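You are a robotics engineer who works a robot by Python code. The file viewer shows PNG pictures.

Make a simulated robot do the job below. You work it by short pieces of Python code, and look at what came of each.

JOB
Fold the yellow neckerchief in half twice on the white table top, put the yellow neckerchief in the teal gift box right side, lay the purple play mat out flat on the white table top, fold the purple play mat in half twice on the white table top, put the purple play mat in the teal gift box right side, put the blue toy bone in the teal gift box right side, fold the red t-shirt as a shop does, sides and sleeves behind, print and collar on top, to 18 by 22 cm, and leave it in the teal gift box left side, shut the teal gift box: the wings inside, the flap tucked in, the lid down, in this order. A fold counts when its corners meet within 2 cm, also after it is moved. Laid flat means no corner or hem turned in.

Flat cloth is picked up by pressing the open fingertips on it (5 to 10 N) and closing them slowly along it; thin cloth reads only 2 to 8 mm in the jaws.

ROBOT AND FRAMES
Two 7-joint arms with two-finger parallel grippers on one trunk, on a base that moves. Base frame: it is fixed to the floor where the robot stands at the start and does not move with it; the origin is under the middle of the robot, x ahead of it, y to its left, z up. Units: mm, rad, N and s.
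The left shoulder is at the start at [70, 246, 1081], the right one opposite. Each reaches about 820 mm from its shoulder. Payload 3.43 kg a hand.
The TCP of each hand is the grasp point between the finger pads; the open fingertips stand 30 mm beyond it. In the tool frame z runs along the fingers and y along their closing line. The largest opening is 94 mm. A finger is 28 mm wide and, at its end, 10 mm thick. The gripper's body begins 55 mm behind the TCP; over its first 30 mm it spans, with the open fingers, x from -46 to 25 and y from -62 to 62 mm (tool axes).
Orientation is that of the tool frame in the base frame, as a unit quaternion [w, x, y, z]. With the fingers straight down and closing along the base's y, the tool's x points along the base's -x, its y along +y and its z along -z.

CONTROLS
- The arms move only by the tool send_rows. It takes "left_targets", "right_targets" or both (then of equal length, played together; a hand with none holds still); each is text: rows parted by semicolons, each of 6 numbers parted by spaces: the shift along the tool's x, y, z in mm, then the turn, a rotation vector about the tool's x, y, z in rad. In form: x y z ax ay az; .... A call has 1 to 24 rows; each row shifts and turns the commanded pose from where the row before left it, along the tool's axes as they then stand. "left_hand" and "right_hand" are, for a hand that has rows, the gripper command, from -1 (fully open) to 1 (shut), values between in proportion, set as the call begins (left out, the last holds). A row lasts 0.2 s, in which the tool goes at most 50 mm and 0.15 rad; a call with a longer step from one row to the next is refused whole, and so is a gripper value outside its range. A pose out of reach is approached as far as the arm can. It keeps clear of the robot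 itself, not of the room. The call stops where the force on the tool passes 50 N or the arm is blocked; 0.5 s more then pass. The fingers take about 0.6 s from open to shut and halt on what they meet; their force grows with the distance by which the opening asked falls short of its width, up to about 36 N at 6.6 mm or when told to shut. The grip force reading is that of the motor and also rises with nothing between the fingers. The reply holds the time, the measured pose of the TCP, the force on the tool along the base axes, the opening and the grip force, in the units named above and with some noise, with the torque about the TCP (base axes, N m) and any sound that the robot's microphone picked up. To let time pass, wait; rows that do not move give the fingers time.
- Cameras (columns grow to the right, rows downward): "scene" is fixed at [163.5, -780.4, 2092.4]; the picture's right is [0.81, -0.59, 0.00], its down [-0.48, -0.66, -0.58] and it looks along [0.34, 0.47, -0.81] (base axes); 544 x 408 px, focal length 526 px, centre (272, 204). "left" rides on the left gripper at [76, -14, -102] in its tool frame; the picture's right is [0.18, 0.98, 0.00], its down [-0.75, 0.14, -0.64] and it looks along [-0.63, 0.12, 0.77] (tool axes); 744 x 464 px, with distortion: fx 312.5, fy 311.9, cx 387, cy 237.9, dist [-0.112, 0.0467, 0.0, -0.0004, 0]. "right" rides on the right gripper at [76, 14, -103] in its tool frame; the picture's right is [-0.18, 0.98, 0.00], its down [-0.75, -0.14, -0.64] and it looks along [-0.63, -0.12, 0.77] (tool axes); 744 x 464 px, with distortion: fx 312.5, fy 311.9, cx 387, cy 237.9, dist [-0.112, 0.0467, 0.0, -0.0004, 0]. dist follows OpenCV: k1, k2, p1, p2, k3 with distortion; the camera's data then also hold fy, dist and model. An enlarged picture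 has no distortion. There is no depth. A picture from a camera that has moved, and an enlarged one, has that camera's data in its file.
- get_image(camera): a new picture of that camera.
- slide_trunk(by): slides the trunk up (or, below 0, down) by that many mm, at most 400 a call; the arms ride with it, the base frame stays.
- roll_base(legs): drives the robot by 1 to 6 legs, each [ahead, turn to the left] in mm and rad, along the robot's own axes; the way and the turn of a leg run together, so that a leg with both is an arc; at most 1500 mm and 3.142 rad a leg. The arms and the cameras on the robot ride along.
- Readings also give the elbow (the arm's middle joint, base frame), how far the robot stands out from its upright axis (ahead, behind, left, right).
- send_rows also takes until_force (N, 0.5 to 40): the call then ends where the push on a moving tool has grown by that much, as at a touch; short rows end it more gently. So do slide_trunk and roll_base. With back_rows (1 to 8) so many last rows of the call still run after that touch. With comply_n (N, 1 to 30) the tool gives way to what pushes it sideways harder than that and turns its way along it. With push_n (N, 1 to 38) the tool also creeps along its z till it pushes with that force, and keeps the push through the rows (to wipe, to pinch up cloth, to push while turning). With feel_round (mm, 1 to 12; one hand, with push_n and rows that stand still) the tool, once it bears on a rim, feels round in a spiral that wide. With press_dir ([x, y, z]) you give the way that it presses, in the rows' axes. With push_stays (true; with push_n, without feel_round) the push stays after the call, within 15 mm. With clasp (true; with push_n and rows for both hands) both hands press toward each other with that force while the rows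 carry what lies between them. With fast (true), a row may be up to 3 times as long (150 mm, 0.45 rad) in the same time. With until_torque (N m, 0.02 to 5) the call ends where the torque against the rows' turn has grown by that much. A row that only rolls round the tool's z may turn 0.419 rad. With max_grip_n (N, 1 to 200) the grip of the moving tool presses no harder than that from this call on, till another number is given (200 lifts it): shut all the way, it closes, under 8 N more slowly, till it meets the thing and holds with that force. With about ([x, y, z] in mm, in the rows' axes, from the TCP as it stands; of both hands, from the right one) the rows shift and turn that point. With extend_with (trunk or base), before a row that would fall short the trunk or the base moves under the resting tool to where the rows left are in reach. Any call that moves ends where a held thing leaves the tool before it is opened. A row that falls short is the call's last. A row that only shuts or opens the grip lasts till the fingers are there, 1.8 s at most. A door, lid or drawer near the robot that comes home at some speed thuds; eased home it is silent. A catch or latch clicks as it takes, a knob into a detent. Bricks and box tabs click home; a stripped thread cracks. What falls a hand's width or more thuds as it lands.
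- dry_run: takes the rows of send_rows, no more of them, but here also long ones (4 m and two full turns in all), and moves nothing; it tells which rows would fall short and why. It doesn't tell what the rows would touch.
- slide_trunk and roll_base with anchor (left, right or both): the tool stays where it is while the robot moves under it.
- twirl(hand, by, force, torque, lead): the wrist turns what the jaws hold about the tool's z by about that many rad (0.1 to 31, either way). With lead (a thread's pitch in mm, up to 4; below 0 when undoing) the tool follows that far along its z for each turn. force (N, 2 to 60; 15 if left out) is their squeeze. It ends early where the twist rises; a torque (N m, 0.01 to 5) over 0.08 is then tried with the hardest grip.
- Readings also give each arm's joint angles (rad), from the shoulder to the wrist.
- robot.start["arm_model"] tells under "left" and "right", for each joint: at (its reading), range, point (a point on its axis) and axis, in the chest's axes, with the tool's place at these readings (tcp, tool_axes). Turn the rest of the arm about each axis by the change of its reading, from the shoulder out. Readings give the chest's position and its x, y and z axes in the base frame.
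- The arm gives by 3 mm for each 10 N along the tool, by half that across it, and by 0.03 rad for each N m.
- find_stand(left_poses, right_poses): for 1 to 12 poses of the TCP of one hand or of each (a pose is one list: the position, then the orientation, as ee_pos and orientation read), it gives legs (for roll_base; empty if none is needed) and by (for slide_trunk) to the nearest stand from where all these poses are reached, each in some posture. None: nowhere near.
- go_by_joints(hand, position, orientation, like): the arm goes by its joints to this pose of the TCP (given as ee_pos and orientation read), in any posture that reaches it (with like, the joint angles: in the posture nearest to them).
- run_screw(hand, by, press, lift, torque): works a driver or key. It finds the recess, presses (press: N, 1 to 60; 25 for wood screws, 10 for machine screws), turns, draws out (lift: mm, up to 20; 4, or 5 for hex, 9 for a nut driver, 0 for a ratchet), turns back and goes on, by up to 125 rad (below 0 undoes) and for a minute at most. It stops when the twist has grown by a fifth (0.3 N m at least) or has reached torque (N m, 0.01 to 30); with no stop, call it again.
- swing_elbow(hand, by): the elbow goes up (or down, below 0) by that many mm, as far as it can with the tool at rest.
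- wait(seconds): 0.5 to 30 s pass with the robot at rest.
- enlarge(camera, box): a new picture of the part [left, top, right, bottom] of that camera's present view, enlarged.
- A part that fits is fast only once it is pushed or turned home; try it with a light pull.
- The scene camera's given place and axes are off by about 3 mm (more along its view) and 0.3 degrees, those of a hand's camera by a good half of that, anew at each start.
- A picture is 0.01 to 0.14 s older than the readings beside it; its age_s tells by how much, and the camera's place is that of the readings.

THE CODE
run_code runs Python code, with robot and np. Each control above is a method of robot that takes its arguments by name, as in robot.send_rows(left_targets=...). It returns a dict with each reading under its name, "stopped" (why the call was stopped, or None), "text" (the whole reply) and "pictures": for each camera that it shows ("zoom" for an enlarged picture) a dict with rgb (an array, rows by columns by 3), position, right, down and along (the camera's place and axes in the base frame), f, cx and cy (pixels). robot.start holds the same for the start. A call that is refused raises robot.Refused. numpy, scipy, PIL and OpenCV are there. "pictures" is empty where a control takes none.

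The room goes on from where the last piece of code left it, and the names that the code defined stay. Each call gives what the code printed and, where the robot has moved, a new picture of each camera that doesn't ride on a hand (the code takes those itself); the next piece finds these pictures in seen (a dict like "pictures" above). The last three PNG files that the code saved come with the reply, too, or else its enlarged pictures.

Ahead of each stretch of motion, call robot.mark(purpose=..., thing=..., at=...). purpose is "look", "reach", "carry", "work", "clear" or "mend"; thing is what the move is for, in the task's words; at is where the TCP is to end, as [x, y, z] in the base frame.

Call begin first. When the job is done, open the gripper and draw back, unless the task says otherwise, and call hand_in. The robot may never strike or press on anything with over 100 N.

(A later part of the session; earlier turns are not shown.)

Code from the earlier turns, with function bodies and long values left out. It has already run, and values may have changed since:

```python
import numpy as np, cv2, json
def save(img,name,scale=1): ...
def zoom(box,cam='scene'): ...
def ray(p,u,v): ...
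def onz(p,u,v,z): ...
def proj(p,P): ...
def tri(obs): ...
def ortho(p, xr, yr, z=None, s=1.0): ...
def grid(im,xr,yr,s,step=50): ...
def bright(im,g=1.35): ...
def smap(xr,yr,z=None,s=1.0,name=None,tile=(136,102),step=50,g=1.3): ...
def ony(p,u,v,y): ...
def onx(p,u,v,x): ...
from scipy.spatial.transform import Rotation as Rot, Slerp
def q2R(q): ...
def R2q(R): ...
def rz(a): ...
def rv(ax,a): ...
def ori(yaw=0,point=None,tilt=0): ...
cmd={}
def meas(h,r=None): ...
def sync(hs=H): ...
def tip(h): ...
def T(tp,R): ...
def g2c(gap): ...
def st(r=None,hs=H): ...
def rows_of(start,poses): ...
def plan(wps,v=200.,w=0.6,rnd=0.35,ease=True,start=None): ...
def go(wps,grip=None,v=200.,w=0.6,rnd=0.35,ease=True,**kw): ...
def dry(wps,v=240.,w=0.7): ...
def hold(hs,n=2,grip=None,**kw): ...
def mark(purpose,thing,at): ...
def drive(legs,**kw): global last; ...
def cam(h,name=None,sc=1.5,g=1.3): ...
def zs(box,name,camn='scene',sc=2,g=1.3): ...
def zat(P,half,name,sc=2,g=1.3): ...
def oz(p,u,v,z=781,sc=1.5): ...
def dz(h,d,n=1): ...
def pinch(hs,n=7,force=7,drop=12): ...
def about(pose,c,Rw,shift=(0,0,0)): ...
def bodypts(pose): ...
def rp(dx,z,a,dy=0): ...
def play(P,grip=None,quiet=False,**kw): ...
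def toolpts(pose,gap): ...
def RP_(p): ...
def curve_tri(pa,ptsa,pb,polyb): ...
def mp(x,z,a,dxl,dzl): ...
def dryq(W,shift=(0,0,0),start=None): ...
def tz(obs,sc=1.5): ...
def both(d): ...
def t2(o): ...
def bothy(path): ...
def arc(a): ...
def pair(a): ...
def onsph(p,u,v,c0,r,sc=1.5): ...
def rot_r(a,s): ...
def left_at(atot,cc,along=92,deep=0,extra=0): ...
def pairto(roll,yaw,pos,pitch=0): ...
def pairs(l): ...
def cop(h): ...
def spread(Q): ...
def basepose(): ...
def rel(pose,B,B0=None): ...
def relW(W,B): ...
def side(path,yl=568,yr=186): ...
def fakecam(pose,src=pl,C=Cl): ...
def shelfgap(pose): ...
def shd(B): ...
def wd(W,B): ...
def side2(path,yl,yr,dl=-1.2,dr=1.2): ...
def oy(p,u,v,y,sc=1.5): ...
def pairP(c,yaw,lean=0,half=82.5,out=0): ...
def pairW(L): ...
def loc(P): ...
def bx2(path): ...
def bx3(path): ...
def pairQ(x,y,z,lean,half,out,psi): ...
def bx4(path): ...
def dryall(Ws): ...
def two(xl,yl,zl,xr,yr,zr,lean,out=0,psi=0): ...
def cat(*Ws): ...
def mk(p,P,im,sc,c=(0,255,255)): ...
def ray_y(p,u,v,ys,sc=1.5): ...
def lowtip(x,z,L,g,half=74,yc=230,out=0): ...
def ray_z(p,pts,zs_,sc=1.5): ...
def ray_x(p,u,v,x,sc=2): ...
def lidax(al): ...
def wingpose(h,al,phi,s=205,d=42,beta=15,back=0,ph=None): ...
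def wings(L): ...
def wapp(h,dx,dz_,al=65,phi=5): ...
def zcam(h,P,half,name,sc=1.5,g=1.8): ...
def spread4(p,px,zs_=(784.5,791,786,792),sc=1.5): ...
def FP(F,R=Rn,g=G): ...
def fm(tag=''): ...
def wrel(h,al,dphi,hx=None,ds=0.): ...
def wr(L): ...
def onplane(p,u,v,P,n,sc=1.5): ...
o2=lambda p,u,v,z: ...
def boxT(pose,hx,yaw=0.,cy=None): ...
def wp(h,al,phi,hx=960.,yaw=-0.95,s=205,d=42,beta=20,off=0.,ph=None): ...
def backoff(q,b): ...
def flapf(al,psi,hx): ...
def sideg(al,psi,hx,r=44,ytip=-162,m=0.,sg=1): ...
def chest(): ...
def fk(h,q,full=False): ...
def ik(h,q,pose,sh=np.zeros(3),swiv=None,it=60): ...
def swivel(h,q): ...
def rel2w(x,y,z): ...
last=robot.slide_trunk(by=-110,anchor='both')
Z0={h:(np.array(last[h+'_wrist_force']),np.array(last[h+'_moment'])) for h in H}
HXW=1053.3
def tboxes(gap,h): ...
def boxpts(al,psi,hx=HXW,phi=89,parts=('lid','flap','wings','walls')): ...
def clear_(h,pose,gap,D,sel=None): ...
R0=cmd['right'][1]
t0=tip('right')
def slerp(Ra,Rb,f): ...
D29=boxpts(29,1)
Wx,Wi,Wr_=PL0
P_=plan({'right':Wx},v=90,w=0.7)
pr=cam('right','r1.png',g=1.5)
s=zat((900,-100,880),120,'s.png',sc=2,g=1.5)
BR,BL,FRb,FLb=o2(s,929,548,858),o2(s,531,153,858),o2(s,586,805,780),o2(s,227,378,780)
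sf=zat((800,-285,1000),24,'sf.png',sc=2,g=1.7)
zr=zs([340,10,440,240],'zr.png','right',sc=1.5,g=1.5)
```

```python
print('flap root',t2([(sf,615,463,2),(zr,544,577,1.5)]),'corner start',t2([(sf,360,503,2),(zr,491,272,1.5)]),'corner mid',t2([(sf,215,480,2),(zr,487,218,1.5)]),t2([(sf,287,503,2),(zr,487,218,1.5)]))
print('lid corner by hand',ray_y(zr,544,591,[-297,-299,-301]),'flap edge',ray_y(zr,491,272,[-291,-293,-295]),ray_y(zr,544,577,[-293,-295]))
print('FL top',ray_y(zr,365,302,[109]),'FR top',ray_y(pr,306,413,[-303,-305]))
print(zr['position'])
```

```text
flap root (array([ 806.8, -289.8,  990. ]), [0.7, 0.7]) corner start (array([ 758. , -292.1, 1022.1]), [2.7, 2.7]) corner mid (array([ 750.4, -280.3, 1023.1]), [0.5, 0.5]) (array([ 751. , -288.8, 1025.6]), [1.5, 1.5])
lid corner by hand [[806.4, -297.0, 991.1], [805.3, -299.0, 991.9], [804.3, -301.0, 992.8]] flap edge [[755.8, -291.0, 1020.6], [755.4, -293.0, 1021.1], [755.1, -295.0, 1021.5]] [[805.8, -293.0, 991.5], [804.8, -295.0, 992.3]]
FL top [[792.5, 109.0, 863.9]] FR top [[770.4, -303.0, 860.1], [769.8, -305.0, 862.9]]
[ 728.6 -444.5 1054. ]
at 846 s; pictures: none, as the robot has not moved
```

```python
def fl0(al,psi):
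    es,en=lidax(al); a=np.radians(psi)
    return 258*es,np.cos(a)*es+np.sin(a)*en, -(np.cos(a)*en-np.sin(a)*es)
def sg2(al,psi,hx,yaw,cy,r=42,ytip=-158,m=0.):
    c,rr,mm=fl0(al,psi); z=np.array([0,1.,0]); x=rr
    return boxT(T(c+r*rr+m*mm+np.array([0,ytip,0]),np.c_[x,np.cross(z,x),z]),hx,yaw,cy)
def pushp(al,psi,hx,cy,r=40,m=0.,lean=30,y=45,yaw=0.):
    c,rr,mm=fl0(al,psi); R=ori(0,(1,0),lean)
    return boxT((c+r*rr+(5.5+m)*mm+np.array([0,y,0])-R@np.array([-10,0,26.]),R),hx,yaw,cy)
Wi=[sg2(30,-0.5,1042.5,-2.9,-111.6,ytip=-205),sg2(30,-0.5,1042.5,-2.9,-111.6)]
Wy=sg2(29.5,0,1052.5,0,-102)
RO=((28,18),(26,36),(24,54),(22.5,72))
Wr_=[sg2(al,ps,1052.5,0,-102) for al,ps in RO]
print(dryq({'right':Wi+[Wy]+Wr_})[:250])
R0=cmd['left'][1]; t0=tip('left'); print(t0)
WL1=[T(t0+np.array([-22,7,-2]),rz(2)@R0),T(t0+np.array([-52,10,-4]),ori(4,(1,0),70)),T((765,95,925),ori(4,(1,0),52)),T((735,50,945),ori(2,(1,0),40))]
WL2=[T((735,-25,950),ori(0,(1,0),33)),pushp(22.5,68,1052.5,-102,m=22)]
WL3=[pushp(22.5,68,1052.5,-102),pushp(21,85,1052.5,-102),pushp(18.5,101,1052.5,-102),pushp(11,101,1052.5,-102)]
print(dryq({'left':WL1+WL2+WL3})[:250])
CY=-102; P_=plan({'left':WL1},v=90,w=0.6)['left']; D29=boxpts(29,0)
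print([list(clear_('left',q,32,D29).values()) for q in P_])
for q,a in zip(WL2+WL3,((22.5,68),(22.5,68),(22.5,68),(21,85),(18.5,101),(11,101))): print((q[0]+30*q[1][:,2]).round(0),clear_('left',q,32,boxpts(*a)))
print('left at rest vs sweep',[clear_('left',WL1[-1],32,boxpts(al,ps,parts=('flap',)))['flap'] for al,ps in ((29.5,0),)+RO])
```

```text
every row is in reach
[853.8  90.8 924. ]
every row is in reach
[[30, 12, 8, 49, 71], [39, 26, 12, 49, 73], [49, 34, 13, 48, 81], [57, 36, 24, 49, 95], [63, 35, 36, 54, 114], [69, 37, 48, 63, 132], [74, 40, 57, 74, 137], [79, 44, 66, 85, 144], [84, 49, 76, 97, 151], [87, 52, 82, 103, 155]]
[735. -25. 950.] {'lid': 68, 'flap': 47, 'wings': 118, 'walls': 108, 'table': 162}
[760. -57. 942.] {'lid': 44, 'flap': 23, 'wings': 132, 'walls': 88, 'table': 155}
[776. -57. 927.] {'lid': 37, 'flap': 2, 'wings': 123, 'walls': 68, 'table': 139}
[782. -57. 911.] {'lid': 32, 'flap': 1, 'wings': 115, 'walls': 51, 'table': 124}
[790. -57. 895.] {'lid': 24, 'flap': 1, 'wings': 108, 'walls': 33, 'table': 108}
[787. -57. 862.] {'lid': 20, 'flap': 1, 'wings': 105, 'walls': 5, 'table': 74}
left at rest vs sweep [52, 31, 8, 25, 49]
at 846 s; pictures: scene
```

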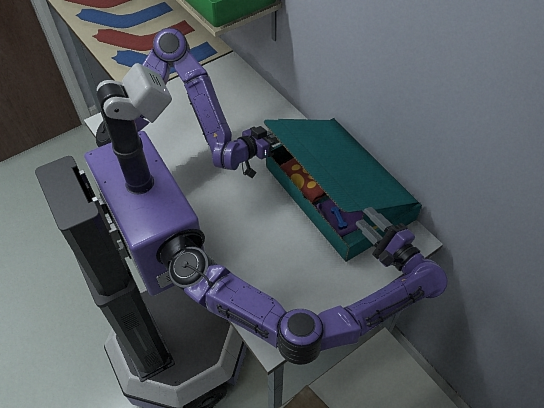

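```python
go({'right':Wi},v=70,quiet=True)
ZR=(np.array(last['right_wrist_force']),np.array(last['right_moment'])); Z0['right']=ZR
hold(['right'],4,grip={'right':2.5},max_grip_n=32); fm('pinched')
pr=cam('right','r1.png',g=1.5)
sf=zat((800,-285,1000),30,'sf.png',sc=2,g=1.7)
```

```text
t 848.7 stopped None base [323.0, 51.6, -0.101]
  right tip [ 774.4 -256.  1009.6] z [0.05, 1.0, 0.0] F [-0.5, -2.5, -0.3] gap 6.7 gf 29.3 dcmd [ 0.8 -0.2  1.7] elb [429.0, -485.0, 1032.0]
pinched left F [-0.4 -1.7  6.4] M [0.2 0.7 0.1] gap 7.0 gf 16.0
pinched right F [-0.9 -1.4  0.1] M [-0.  -0.  -0.1] gap 6.7 gf 29.3
at 849 s; pictures: scene, r1.png, sf.png
```

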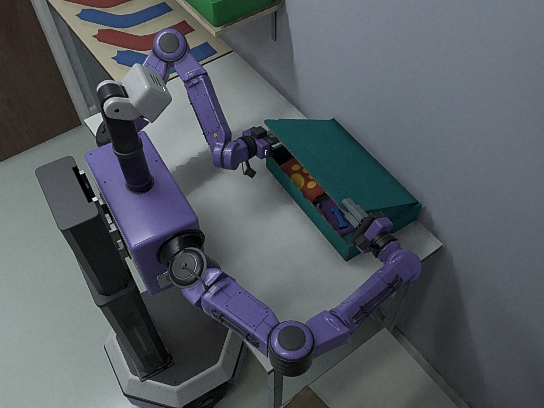

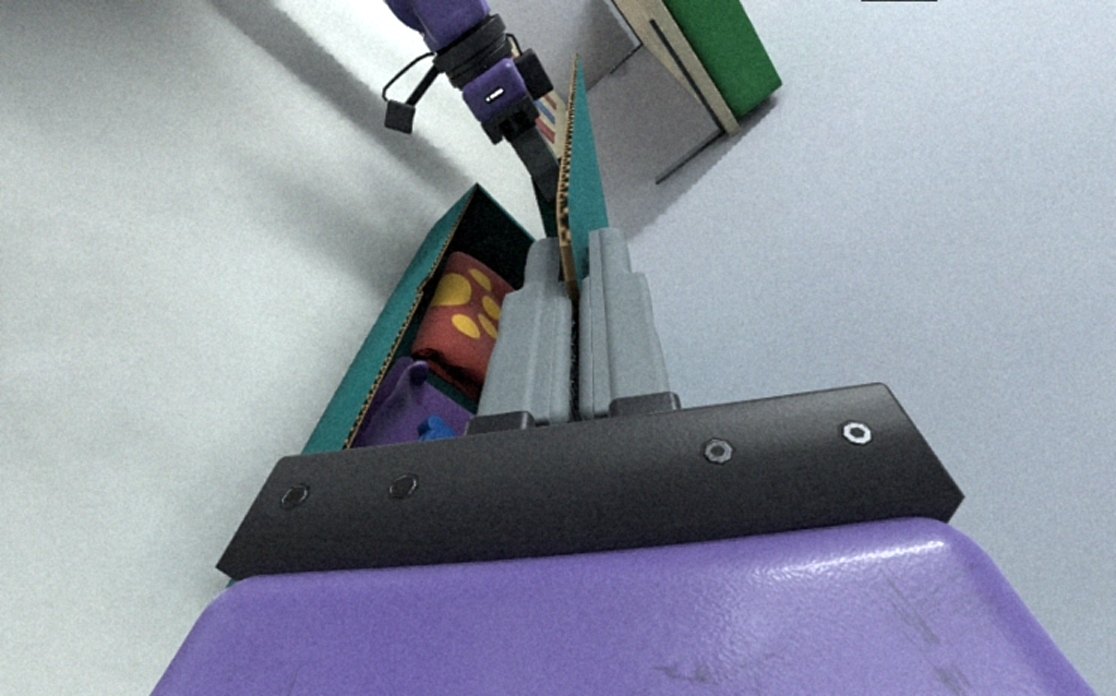

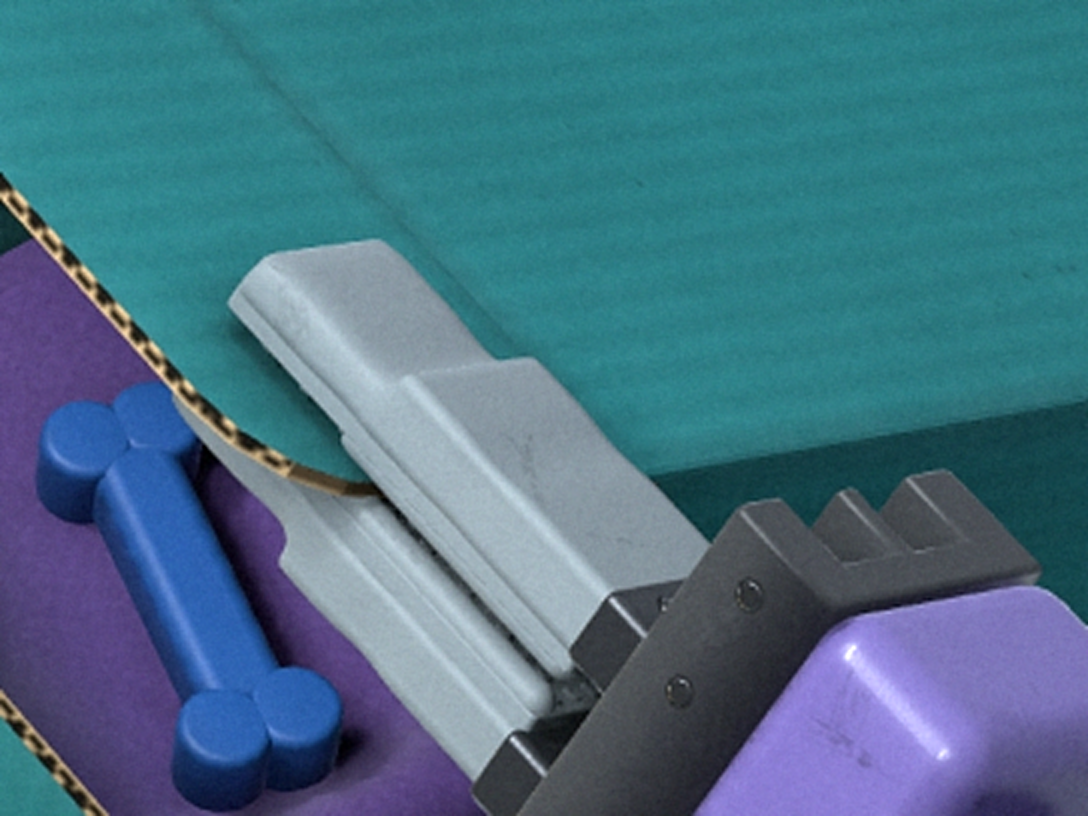

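```python
WL1[-1]=T((722,45,950),ori(2,(1,0),40))
PLf=plan({'left':WL1},v=100,w=0.65)['left']; PLf=[cmd['left']]*2+PLf
PRt=plan({'right':[Wy]},v=18,w=0.3)['right']; PRt=PRt+[Wy]*(len(PLf)-len(PRt))
print(len(PLf),len(PRt))
mark('work','teal gift box flap',Wr_[-1][0])
play({'left':PLf,'right':PRt},grip={'left':32}); fm('left off')
pr=cam('right','r1.png',g=1.5); pl=cam('left','l1.png',g=1.5)
s=zat((900,-100,880),120,'s.png',sc=2,g=1.5)
```

```text
12 12
t 852.3 stopped None base [323.0, 51.6, -0.101]
  left tip [722.6  45.  950.5] z [0.65, -0.0, -0.76] F [-0.7, -0.7, 1.4] gap 31.9 gf 0.1 dcmd [-0.5 -0.1 -0.3] elb [634.0, 371.0, 1183.0]
  right tip [ 790.6 -259.2 1007.6] z [0.0, 1.0, 0.0] F [-1.3, -0.4, 1.7] gap 6.7 gf 29.7 dcmd [ 0.9 -0.8  1.1] elb [456.0, -477.0, 1035.0]
left off left F [ 0.5 -0.9  1.3] M [0.1 0.2 0. ] gap 31.9 gf 0.1
left off right F [-1.7  0.7  2.1] M [ 0.  -0.1  0.1] gap 6.7 gf 29.7
at 852 s; pictures: scene, r1.png, l1.png, s.png
```

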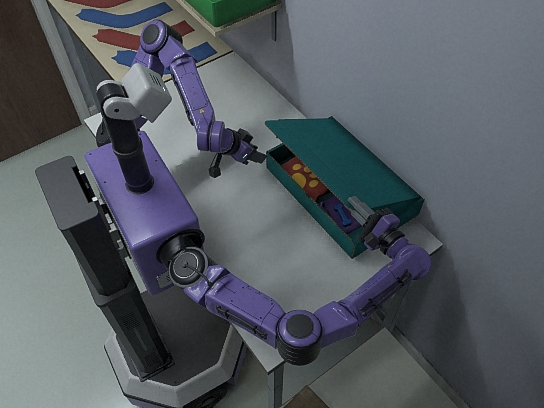

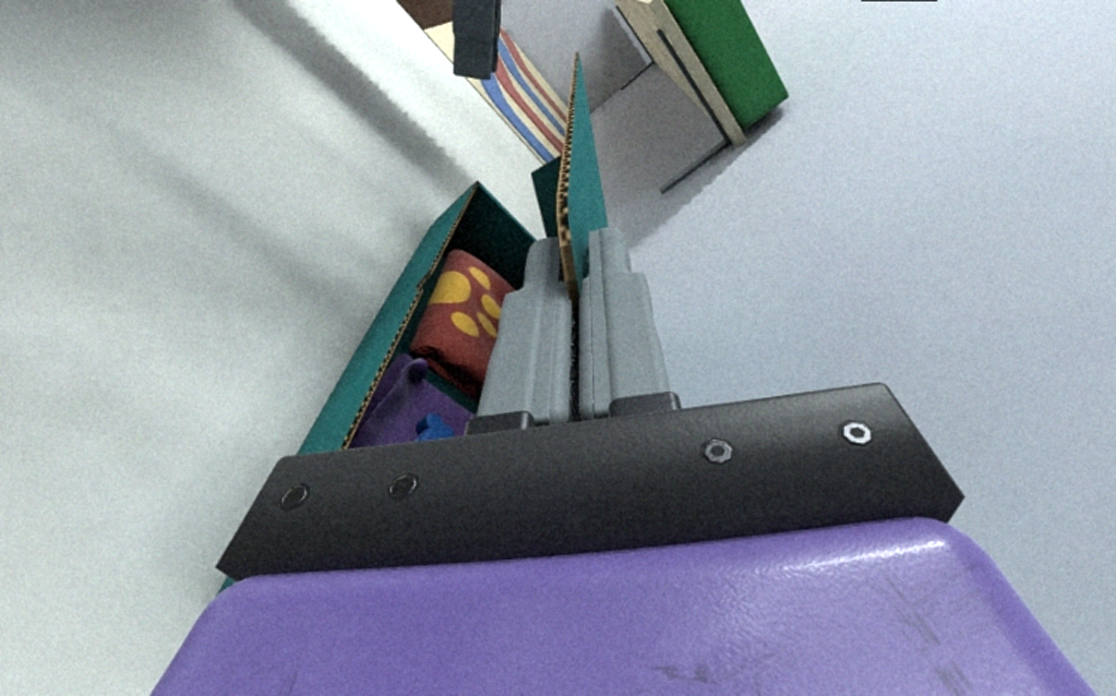

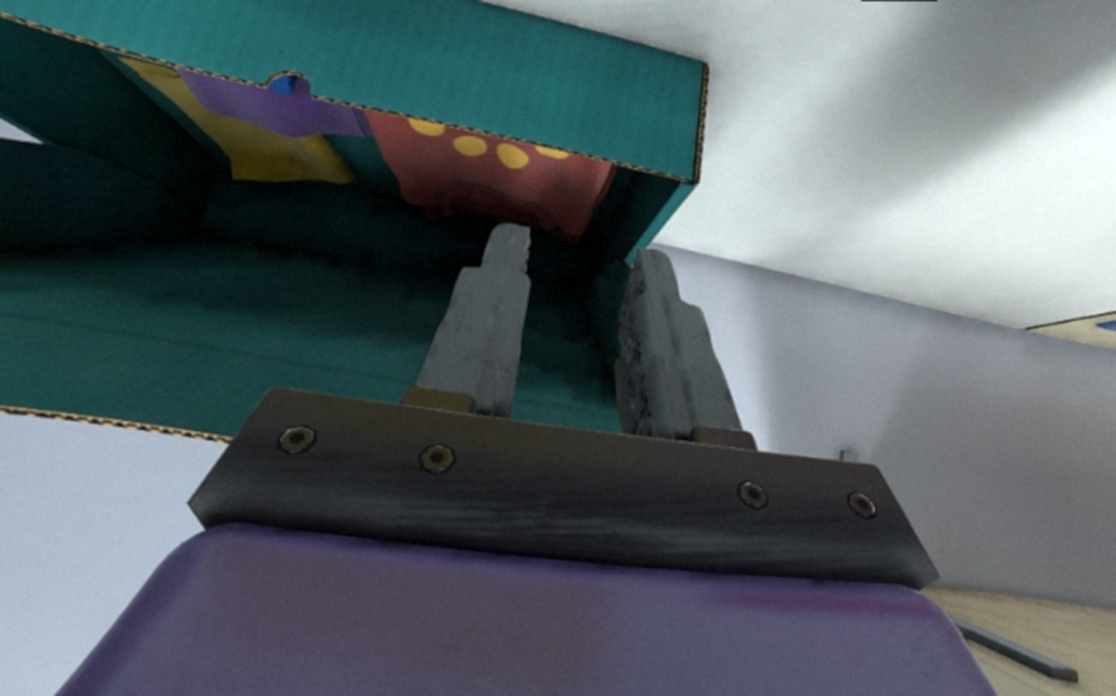

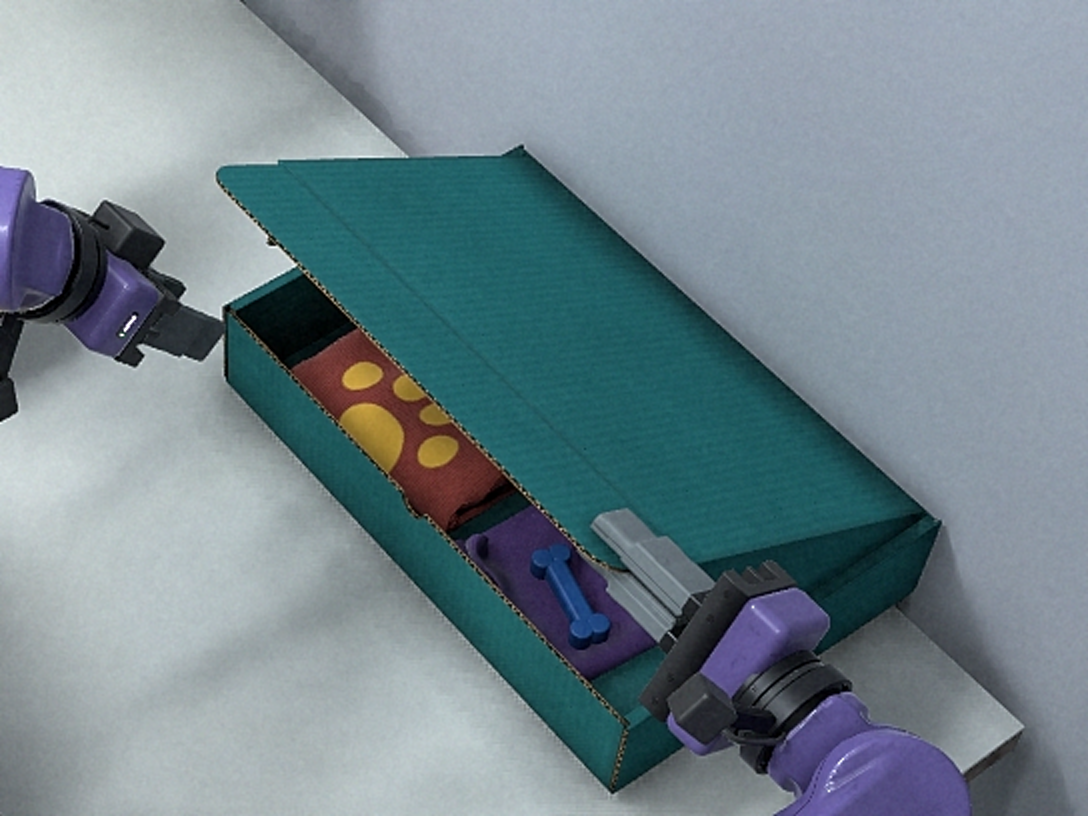

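```python
go({'right':Wr_[:3]},v=60,w=0.45); fm('54')
pr=cam('right','r1.png',g=1.5); pl=cam('left','l1.png',g=1.5)
s=zat((900,-100,880),120,'s.png',sc=2,g=1.5)
```

```text
t 855.3 stopped None base [323.0, 51.6, -0.101]
  right tip [ 779.7 -259.5  943.5] z [0.0, 1.0, -0.0] F [-0.3, -0.4, -0.2] gap 6.7 gf 30.4 dcmd [ 0.7 -0.5  1.4] elb [451.0, -480.0, 1015.0]
54 left F [ 0.3 -0.8  1.4] M [0.1 0.2 0. ] gap 31.9 gf 0.0
54 right F [-0.7  0.7  0.2] M [-0.   0.5  0. ] gap 6.7 gf 30.4
at 855 s; pictures: scene, r1.png, l1.png, s.png
```

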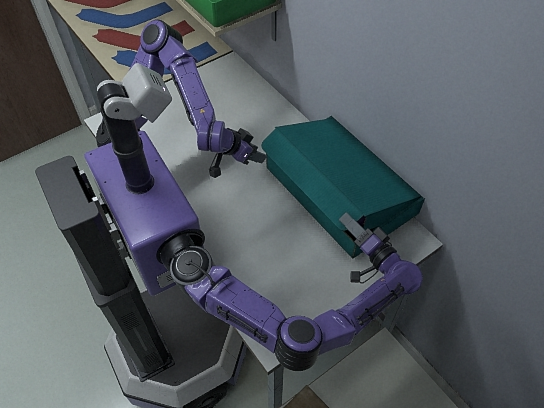

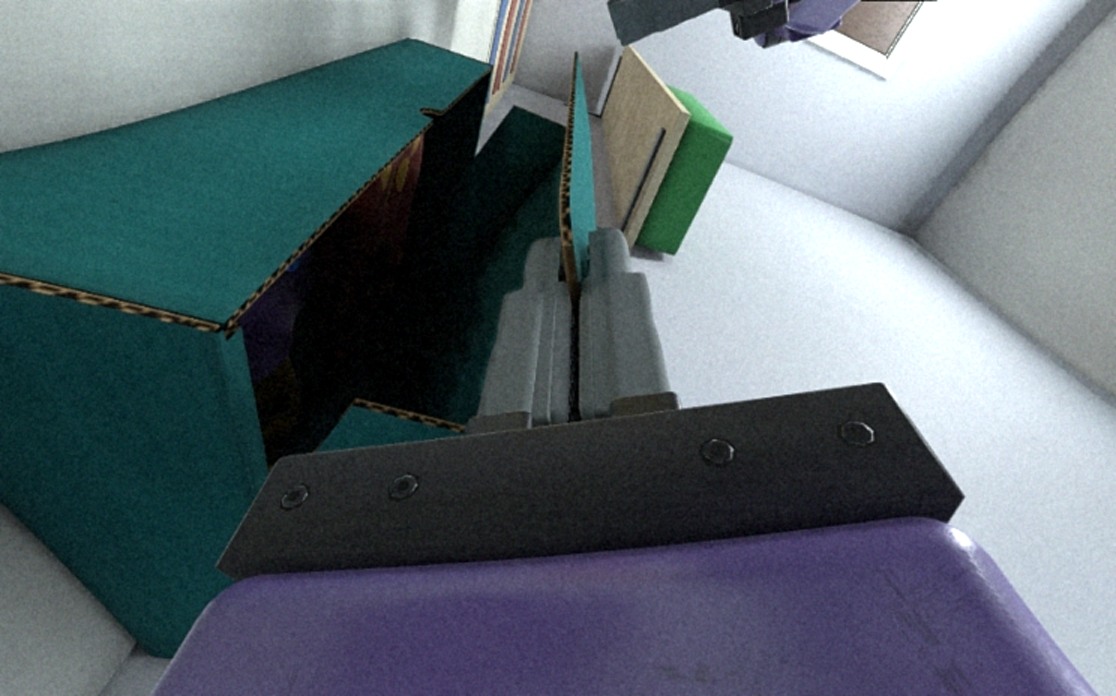

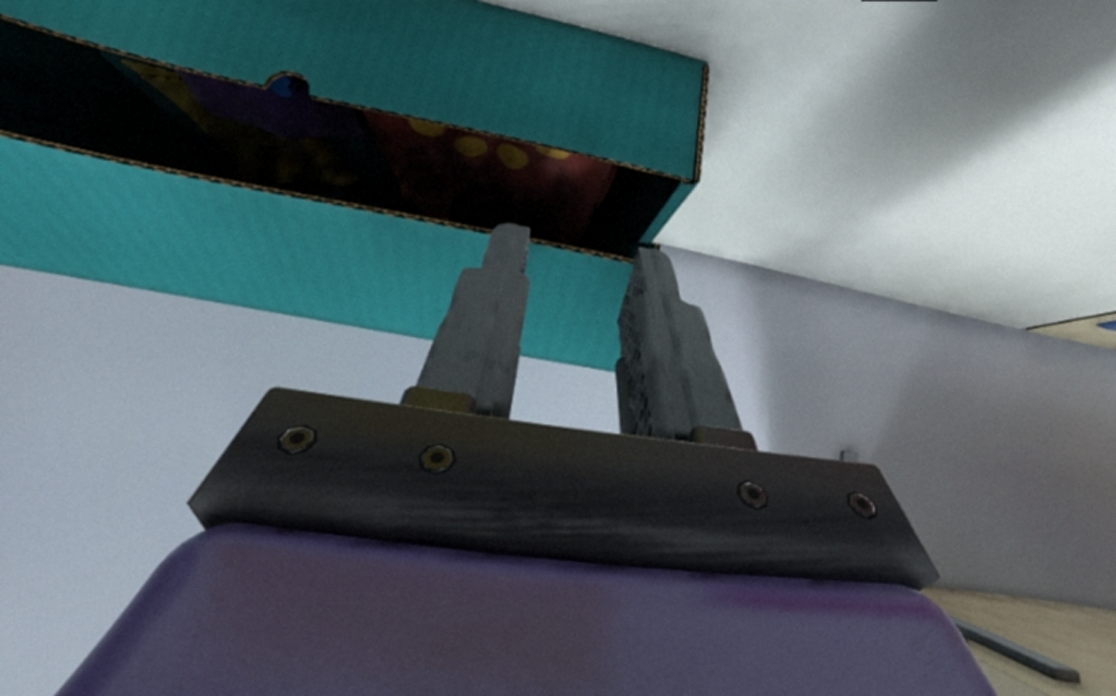

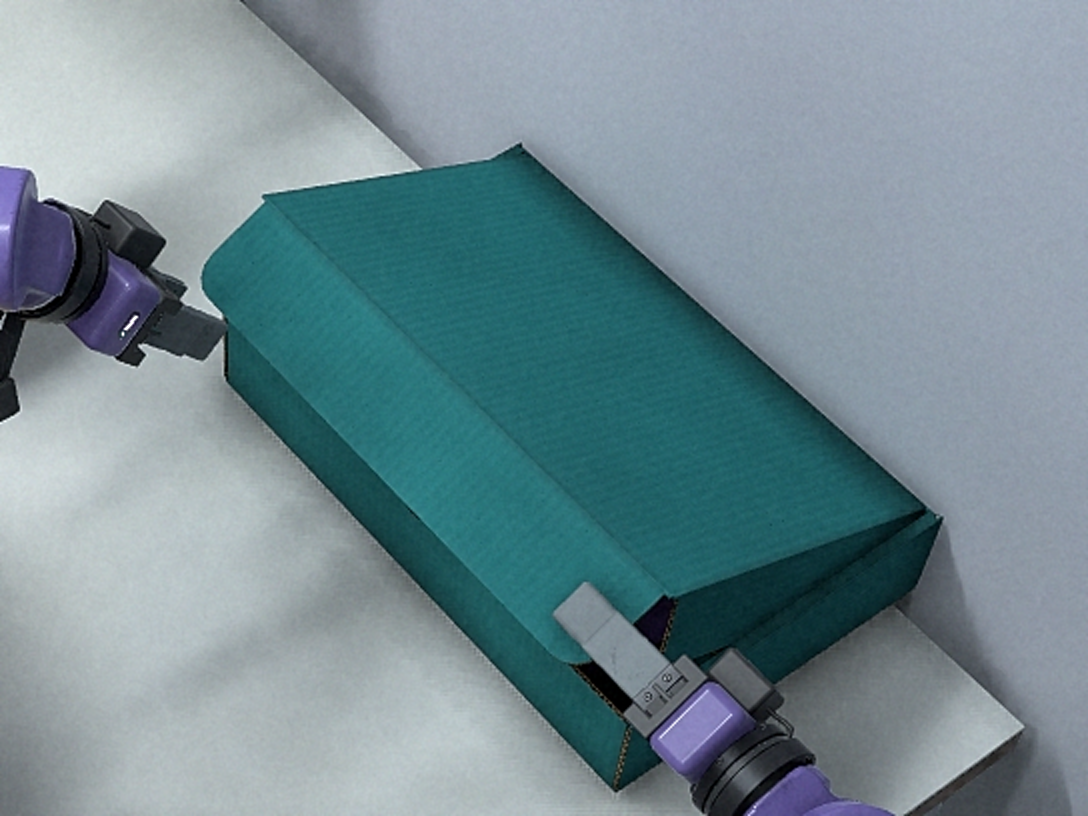

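```python
WL2=[T((728,-20,950),ori(0,(1,0),34)),pushp(22.5,71,1053,-102,m=14)]
W={'left':WL2,'right':[sg2(23.2,63,1052.5,0,-102),Wr_[3]]}
txt=dryq(W); print(txt)
if 'every row' in txt:
    mark('work','teal gift box flap',WL2[-1][0])
    go(W,v=100,w=0.45); fm('72')
pr=cam('right','r1.png',g=1.5); pl=cam('left','l1.png',g=1.5)
s=zat((900,-100,880),120,'s.png',sc=2,g=1.5)
```

```text
every row is in reach
t 858.3 stopped None base [323.0, 51.6, -0.101]
  left tip [766.6 -57.4 934.6] z [0.5, 0.0, -0.86] F [-0.6, 0.3, 1.4] gap 31.9 gf 0.1 dcmd [ 0.4  0.5 -0.3] elb [668.0, 277.0, 1154.0]
  right tip [ 786.2 -259.4  926. ] z [0.0, 1.0, -0.0] F [0.2, -0.4, -0.5] gap 6.7 gf 29.9 dcmd [ 0.8 -0.6  1.7] elb [460.0, -477.0, 1010.0]
72 left F [0.6 0.1 1.3] M [-0.   0.2 -0.1] gap 31.9 gf 0.1
72 right F [-0.2  0.7 -0.1] M [ 0.   0.4 -0. ] gap 6.7 gf 29.9
at 858 s; pictures: scene, r1.png, l1.png, s.png
```

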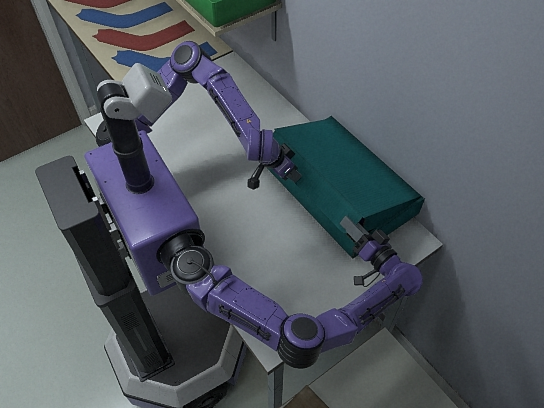

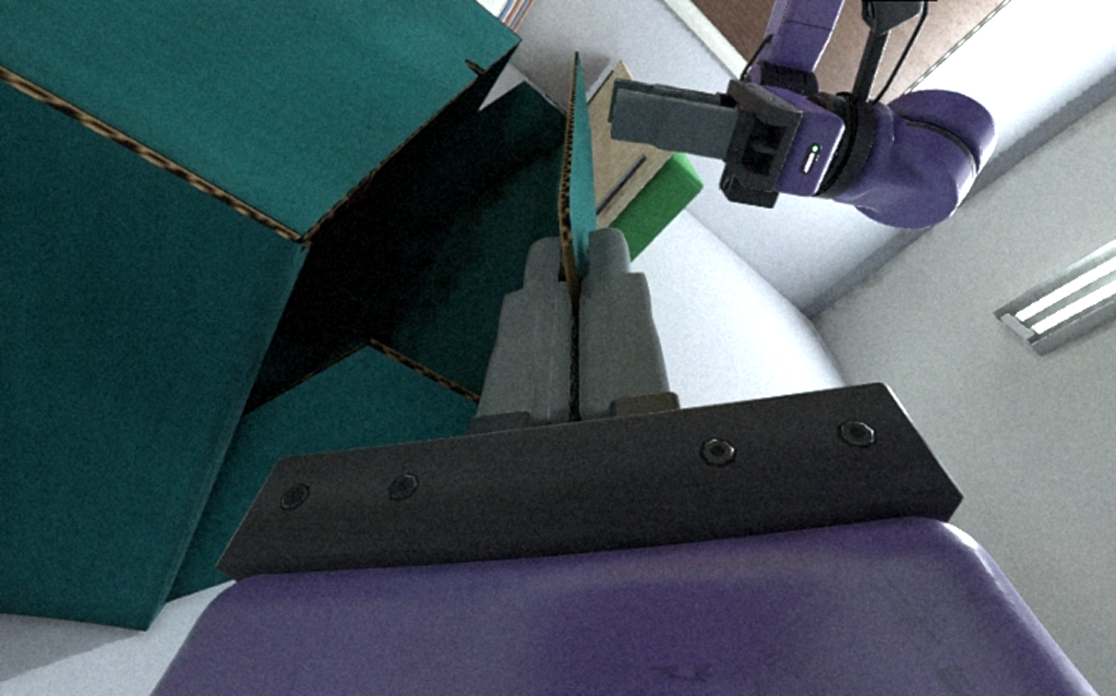

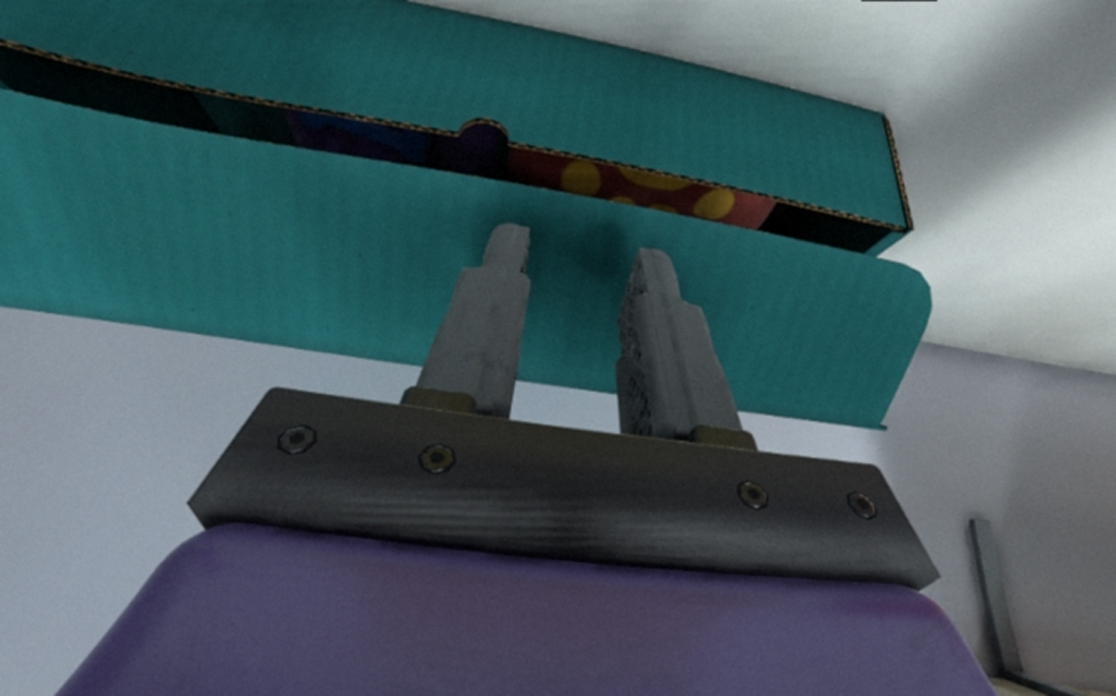

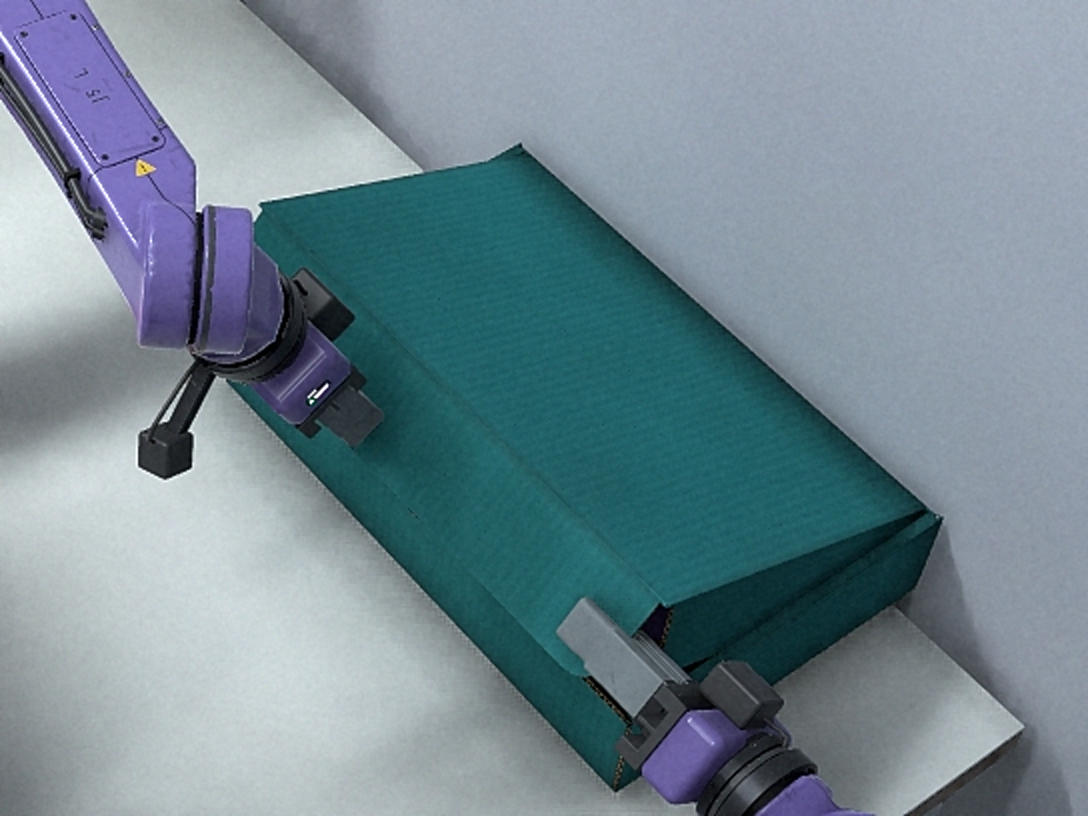

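```python
print('front rim',[oz(pl,u,v,858).round(1) for u,v in((10,44),(450,132),(514,144),(905,229))])
print('front foot',[oz(pl,u,v,780).round(1) for u,v in((420,2),(884,113))])
print('crease L by scene',o2(s,261,203,960),'R',o2(s,668,606,960))
Z0['left']=(np.array(last['left_wrist_force']),np.array(last['left_moment']))
play({'left':[pushp(22.5,71,1053,-102,m=m) for m in (9,4,0,-3,-6)]},until_force=6); fm('touch')
c,rr,mm=fl0(22.5,71); print('m',((cmd['left'][0]-pushp(22.5,71,1053,-102)[0])@mm).round(1))
pr=cam('right','r1.png',g=1.5)
```

```text
front rim [array([ 791.1, -282.8,  858. ]), array([ 791.9, -117.6,  858. ]), array([792.5, -89.9, 858. ]), array([794.2, 105.5, 858. ])]
front foot [array([ 790.1, -148.2,  780. ]), array([792. , 106.2, 780. ])]
crease L by scene [811.6  98.1 960. ] R [ 812.7 -296.8  960. ]
t 860.0 stopped stopped in row 5 (left hand): the force on the tool changed by as much as was asked; the commanded pose now lies on the row's line, as far along as the tool got base [323.0, 51.6, -0.101]
  left tip [778.1 -57.7 924.7] z [0.5, 0.0, -0.86] F [-2.1, 0.5, 2.4] gap 31.9 gf 0.0 dcmd [0. 0. 0.] elb [671.0, 276.0, 1148.0]
touch left F [-1.5  0.2  1. ] M [ 0.1 -0.1 -0. ] gap 31.9 gf 0.0
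touch right F [ 0.8  0.5 -0.2] M [0.  0.3 0.1] gap 6.7 gf 29.6
m -0.7
at 860 s; pictures: scene, r1.png
```

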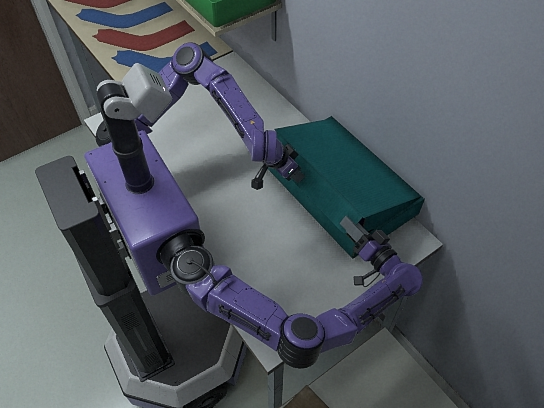

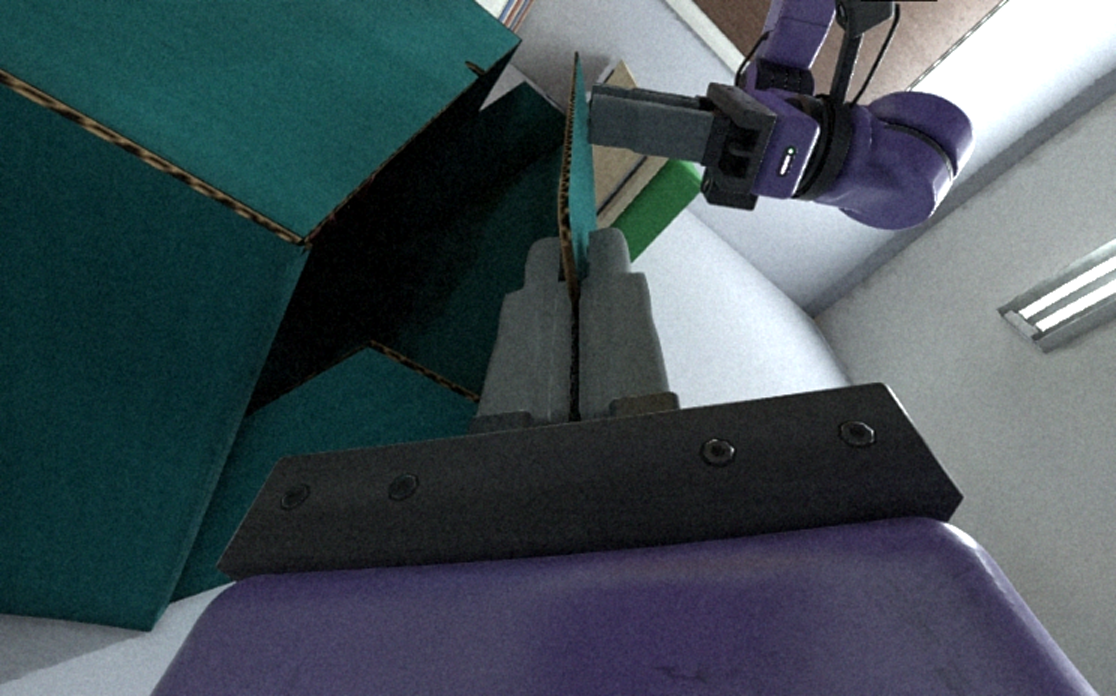

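```python
pL,RL=cmd['left']; pR_,RR_=cmd['right']
qL=(pL+np.array([2.8,0,-1.4]),RL)
c,rr,mm=fl0(22.5,72)
rowsR=[(pR_,RR_),(pR_+1.5*mm,RR_),(pR_+2*mm,RR_)]+[(pR_+2*mm+np.array([0,-d,0]),RR_) for d in (8,24,42,56,62)]
mark('work','teal gift box flap',qL[0])
play({'left':[qL]*len(rowsR),'right':rowsR},grip={'right':16}); fm('handed')
pr=cam('right','r1.png',g=1.5); pl=cam('left','l1.png',g=1.5)
```

```text
t 862.8 stopped None base [323.0, 51.6, -0.101]
  left tip [776.7 -58.1 925.5] z [0.5, -0.0, -0.87] F [-9.1, -0.4, 4.9] gap 31.9 gf 0.0 dcmd [ 4.1  0.3 -2.3] elb [671.0, 276.0, 1148.0]
  right tip [ 784.7 -321.2  927.4] z [0.0, 1.0, -0.01] F [0.1, -0.5, -0.7] gap 15.6 gf 0.0 dcmd [ 0.7 -0.8  1.5] elb [466.0, -475.0, 1009.0]
handed left F [-8.5 -0.7  3.5] M [0.1 0.  0. ] gap 31.9 gf 0.0
handed right F [-0.3  0.6 -0.3] M [ 0.   0.  -0.1] gap 15.6 gf 0.0
at 863 s; pictures: scene, r1.png, l1.png
```

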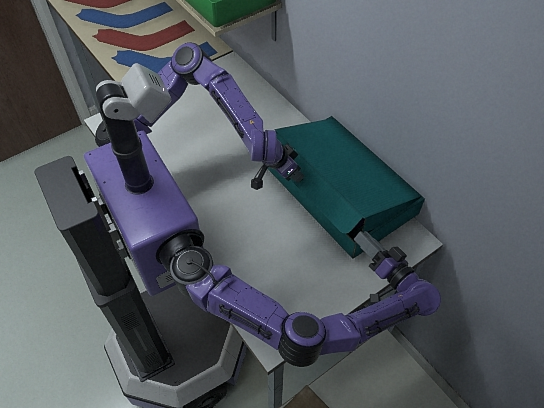

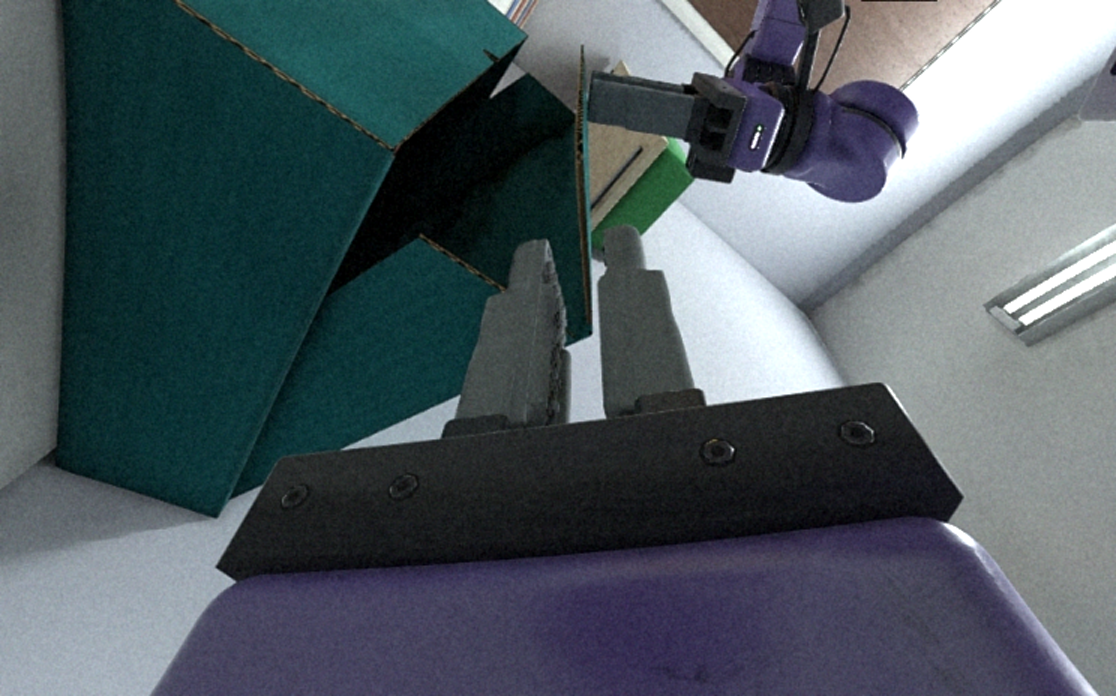

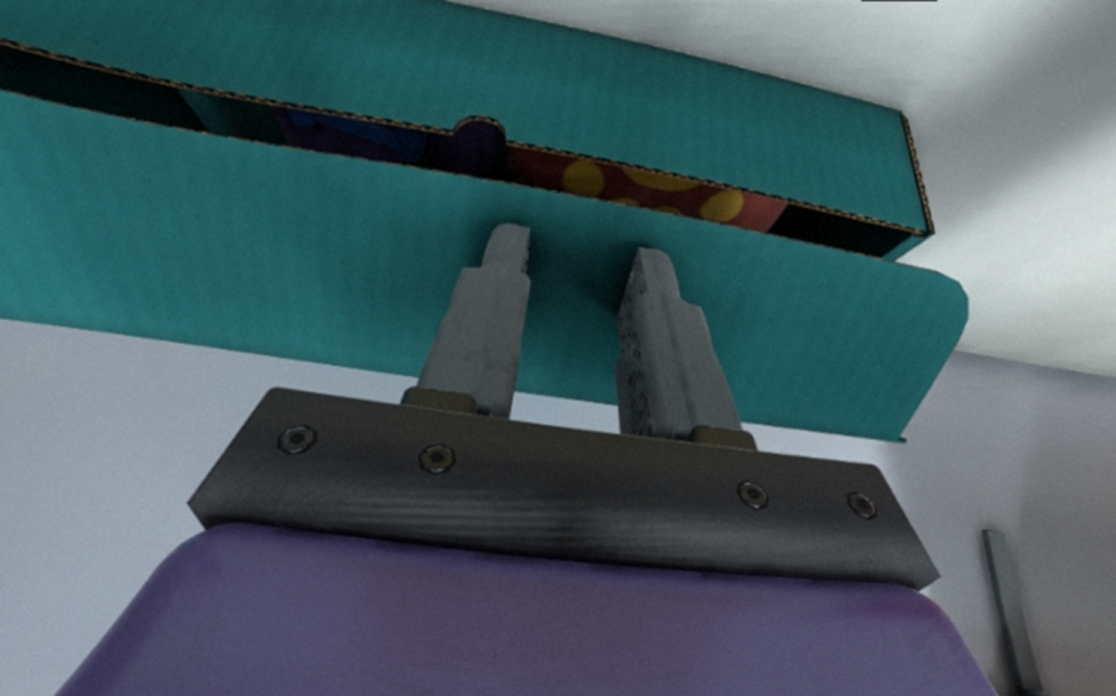

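```python
def pp(al,psi,off=(4.5,0,-1.5)):
    p,R=pushp(al,psi,1053.5,-102); return (p+np.array(off),R)
W={'left':[pp(22,82),pp(20.8,93),pp(19,102,(5,0,-1))]}
mark('work','teal gift box flap',W['left'][-1][0])
go(W,v=30); fm('102')
pr=cam('right','r1.png',g=1.5); pl=cam('left','l1.png',g=1.5)
zr=zcam('right',(797,-290,875),70,'zr.png',sc=1.5,g=2.0)
```

```text
t 864.8 stopped None base [322.8, 51.6, -0.101]
  left tip [784.4 -57.6 900.8] z [0.49, -0.0, -0.87] F [-26.0, 1.7, 7.4] gap 31.9 gf 0.0 dcmd [13.   0.6 -4.4] elb [680.0, 276.0, 1132.0]
!! ['left'] None ['chest position: [317.4, 50.6, 1008.1]', 'chest axes: [[0.9947, -0.1031, 0.0047], [0.1031, 0.9947, 0.0002], [-0.0047, 0.0003, 1.0]]']
102 left F [-25.4   1.4   6. ] M [0.1 0.3 0.1] gap 31.9 gf 0.0
102 right F [-0.2  0.2 -0.2] M [ 0.   0.  -0.1] gap 15.6 gf 0.1
at 865 s; pictures: scene, r1.png, l1.png, zr.png
```

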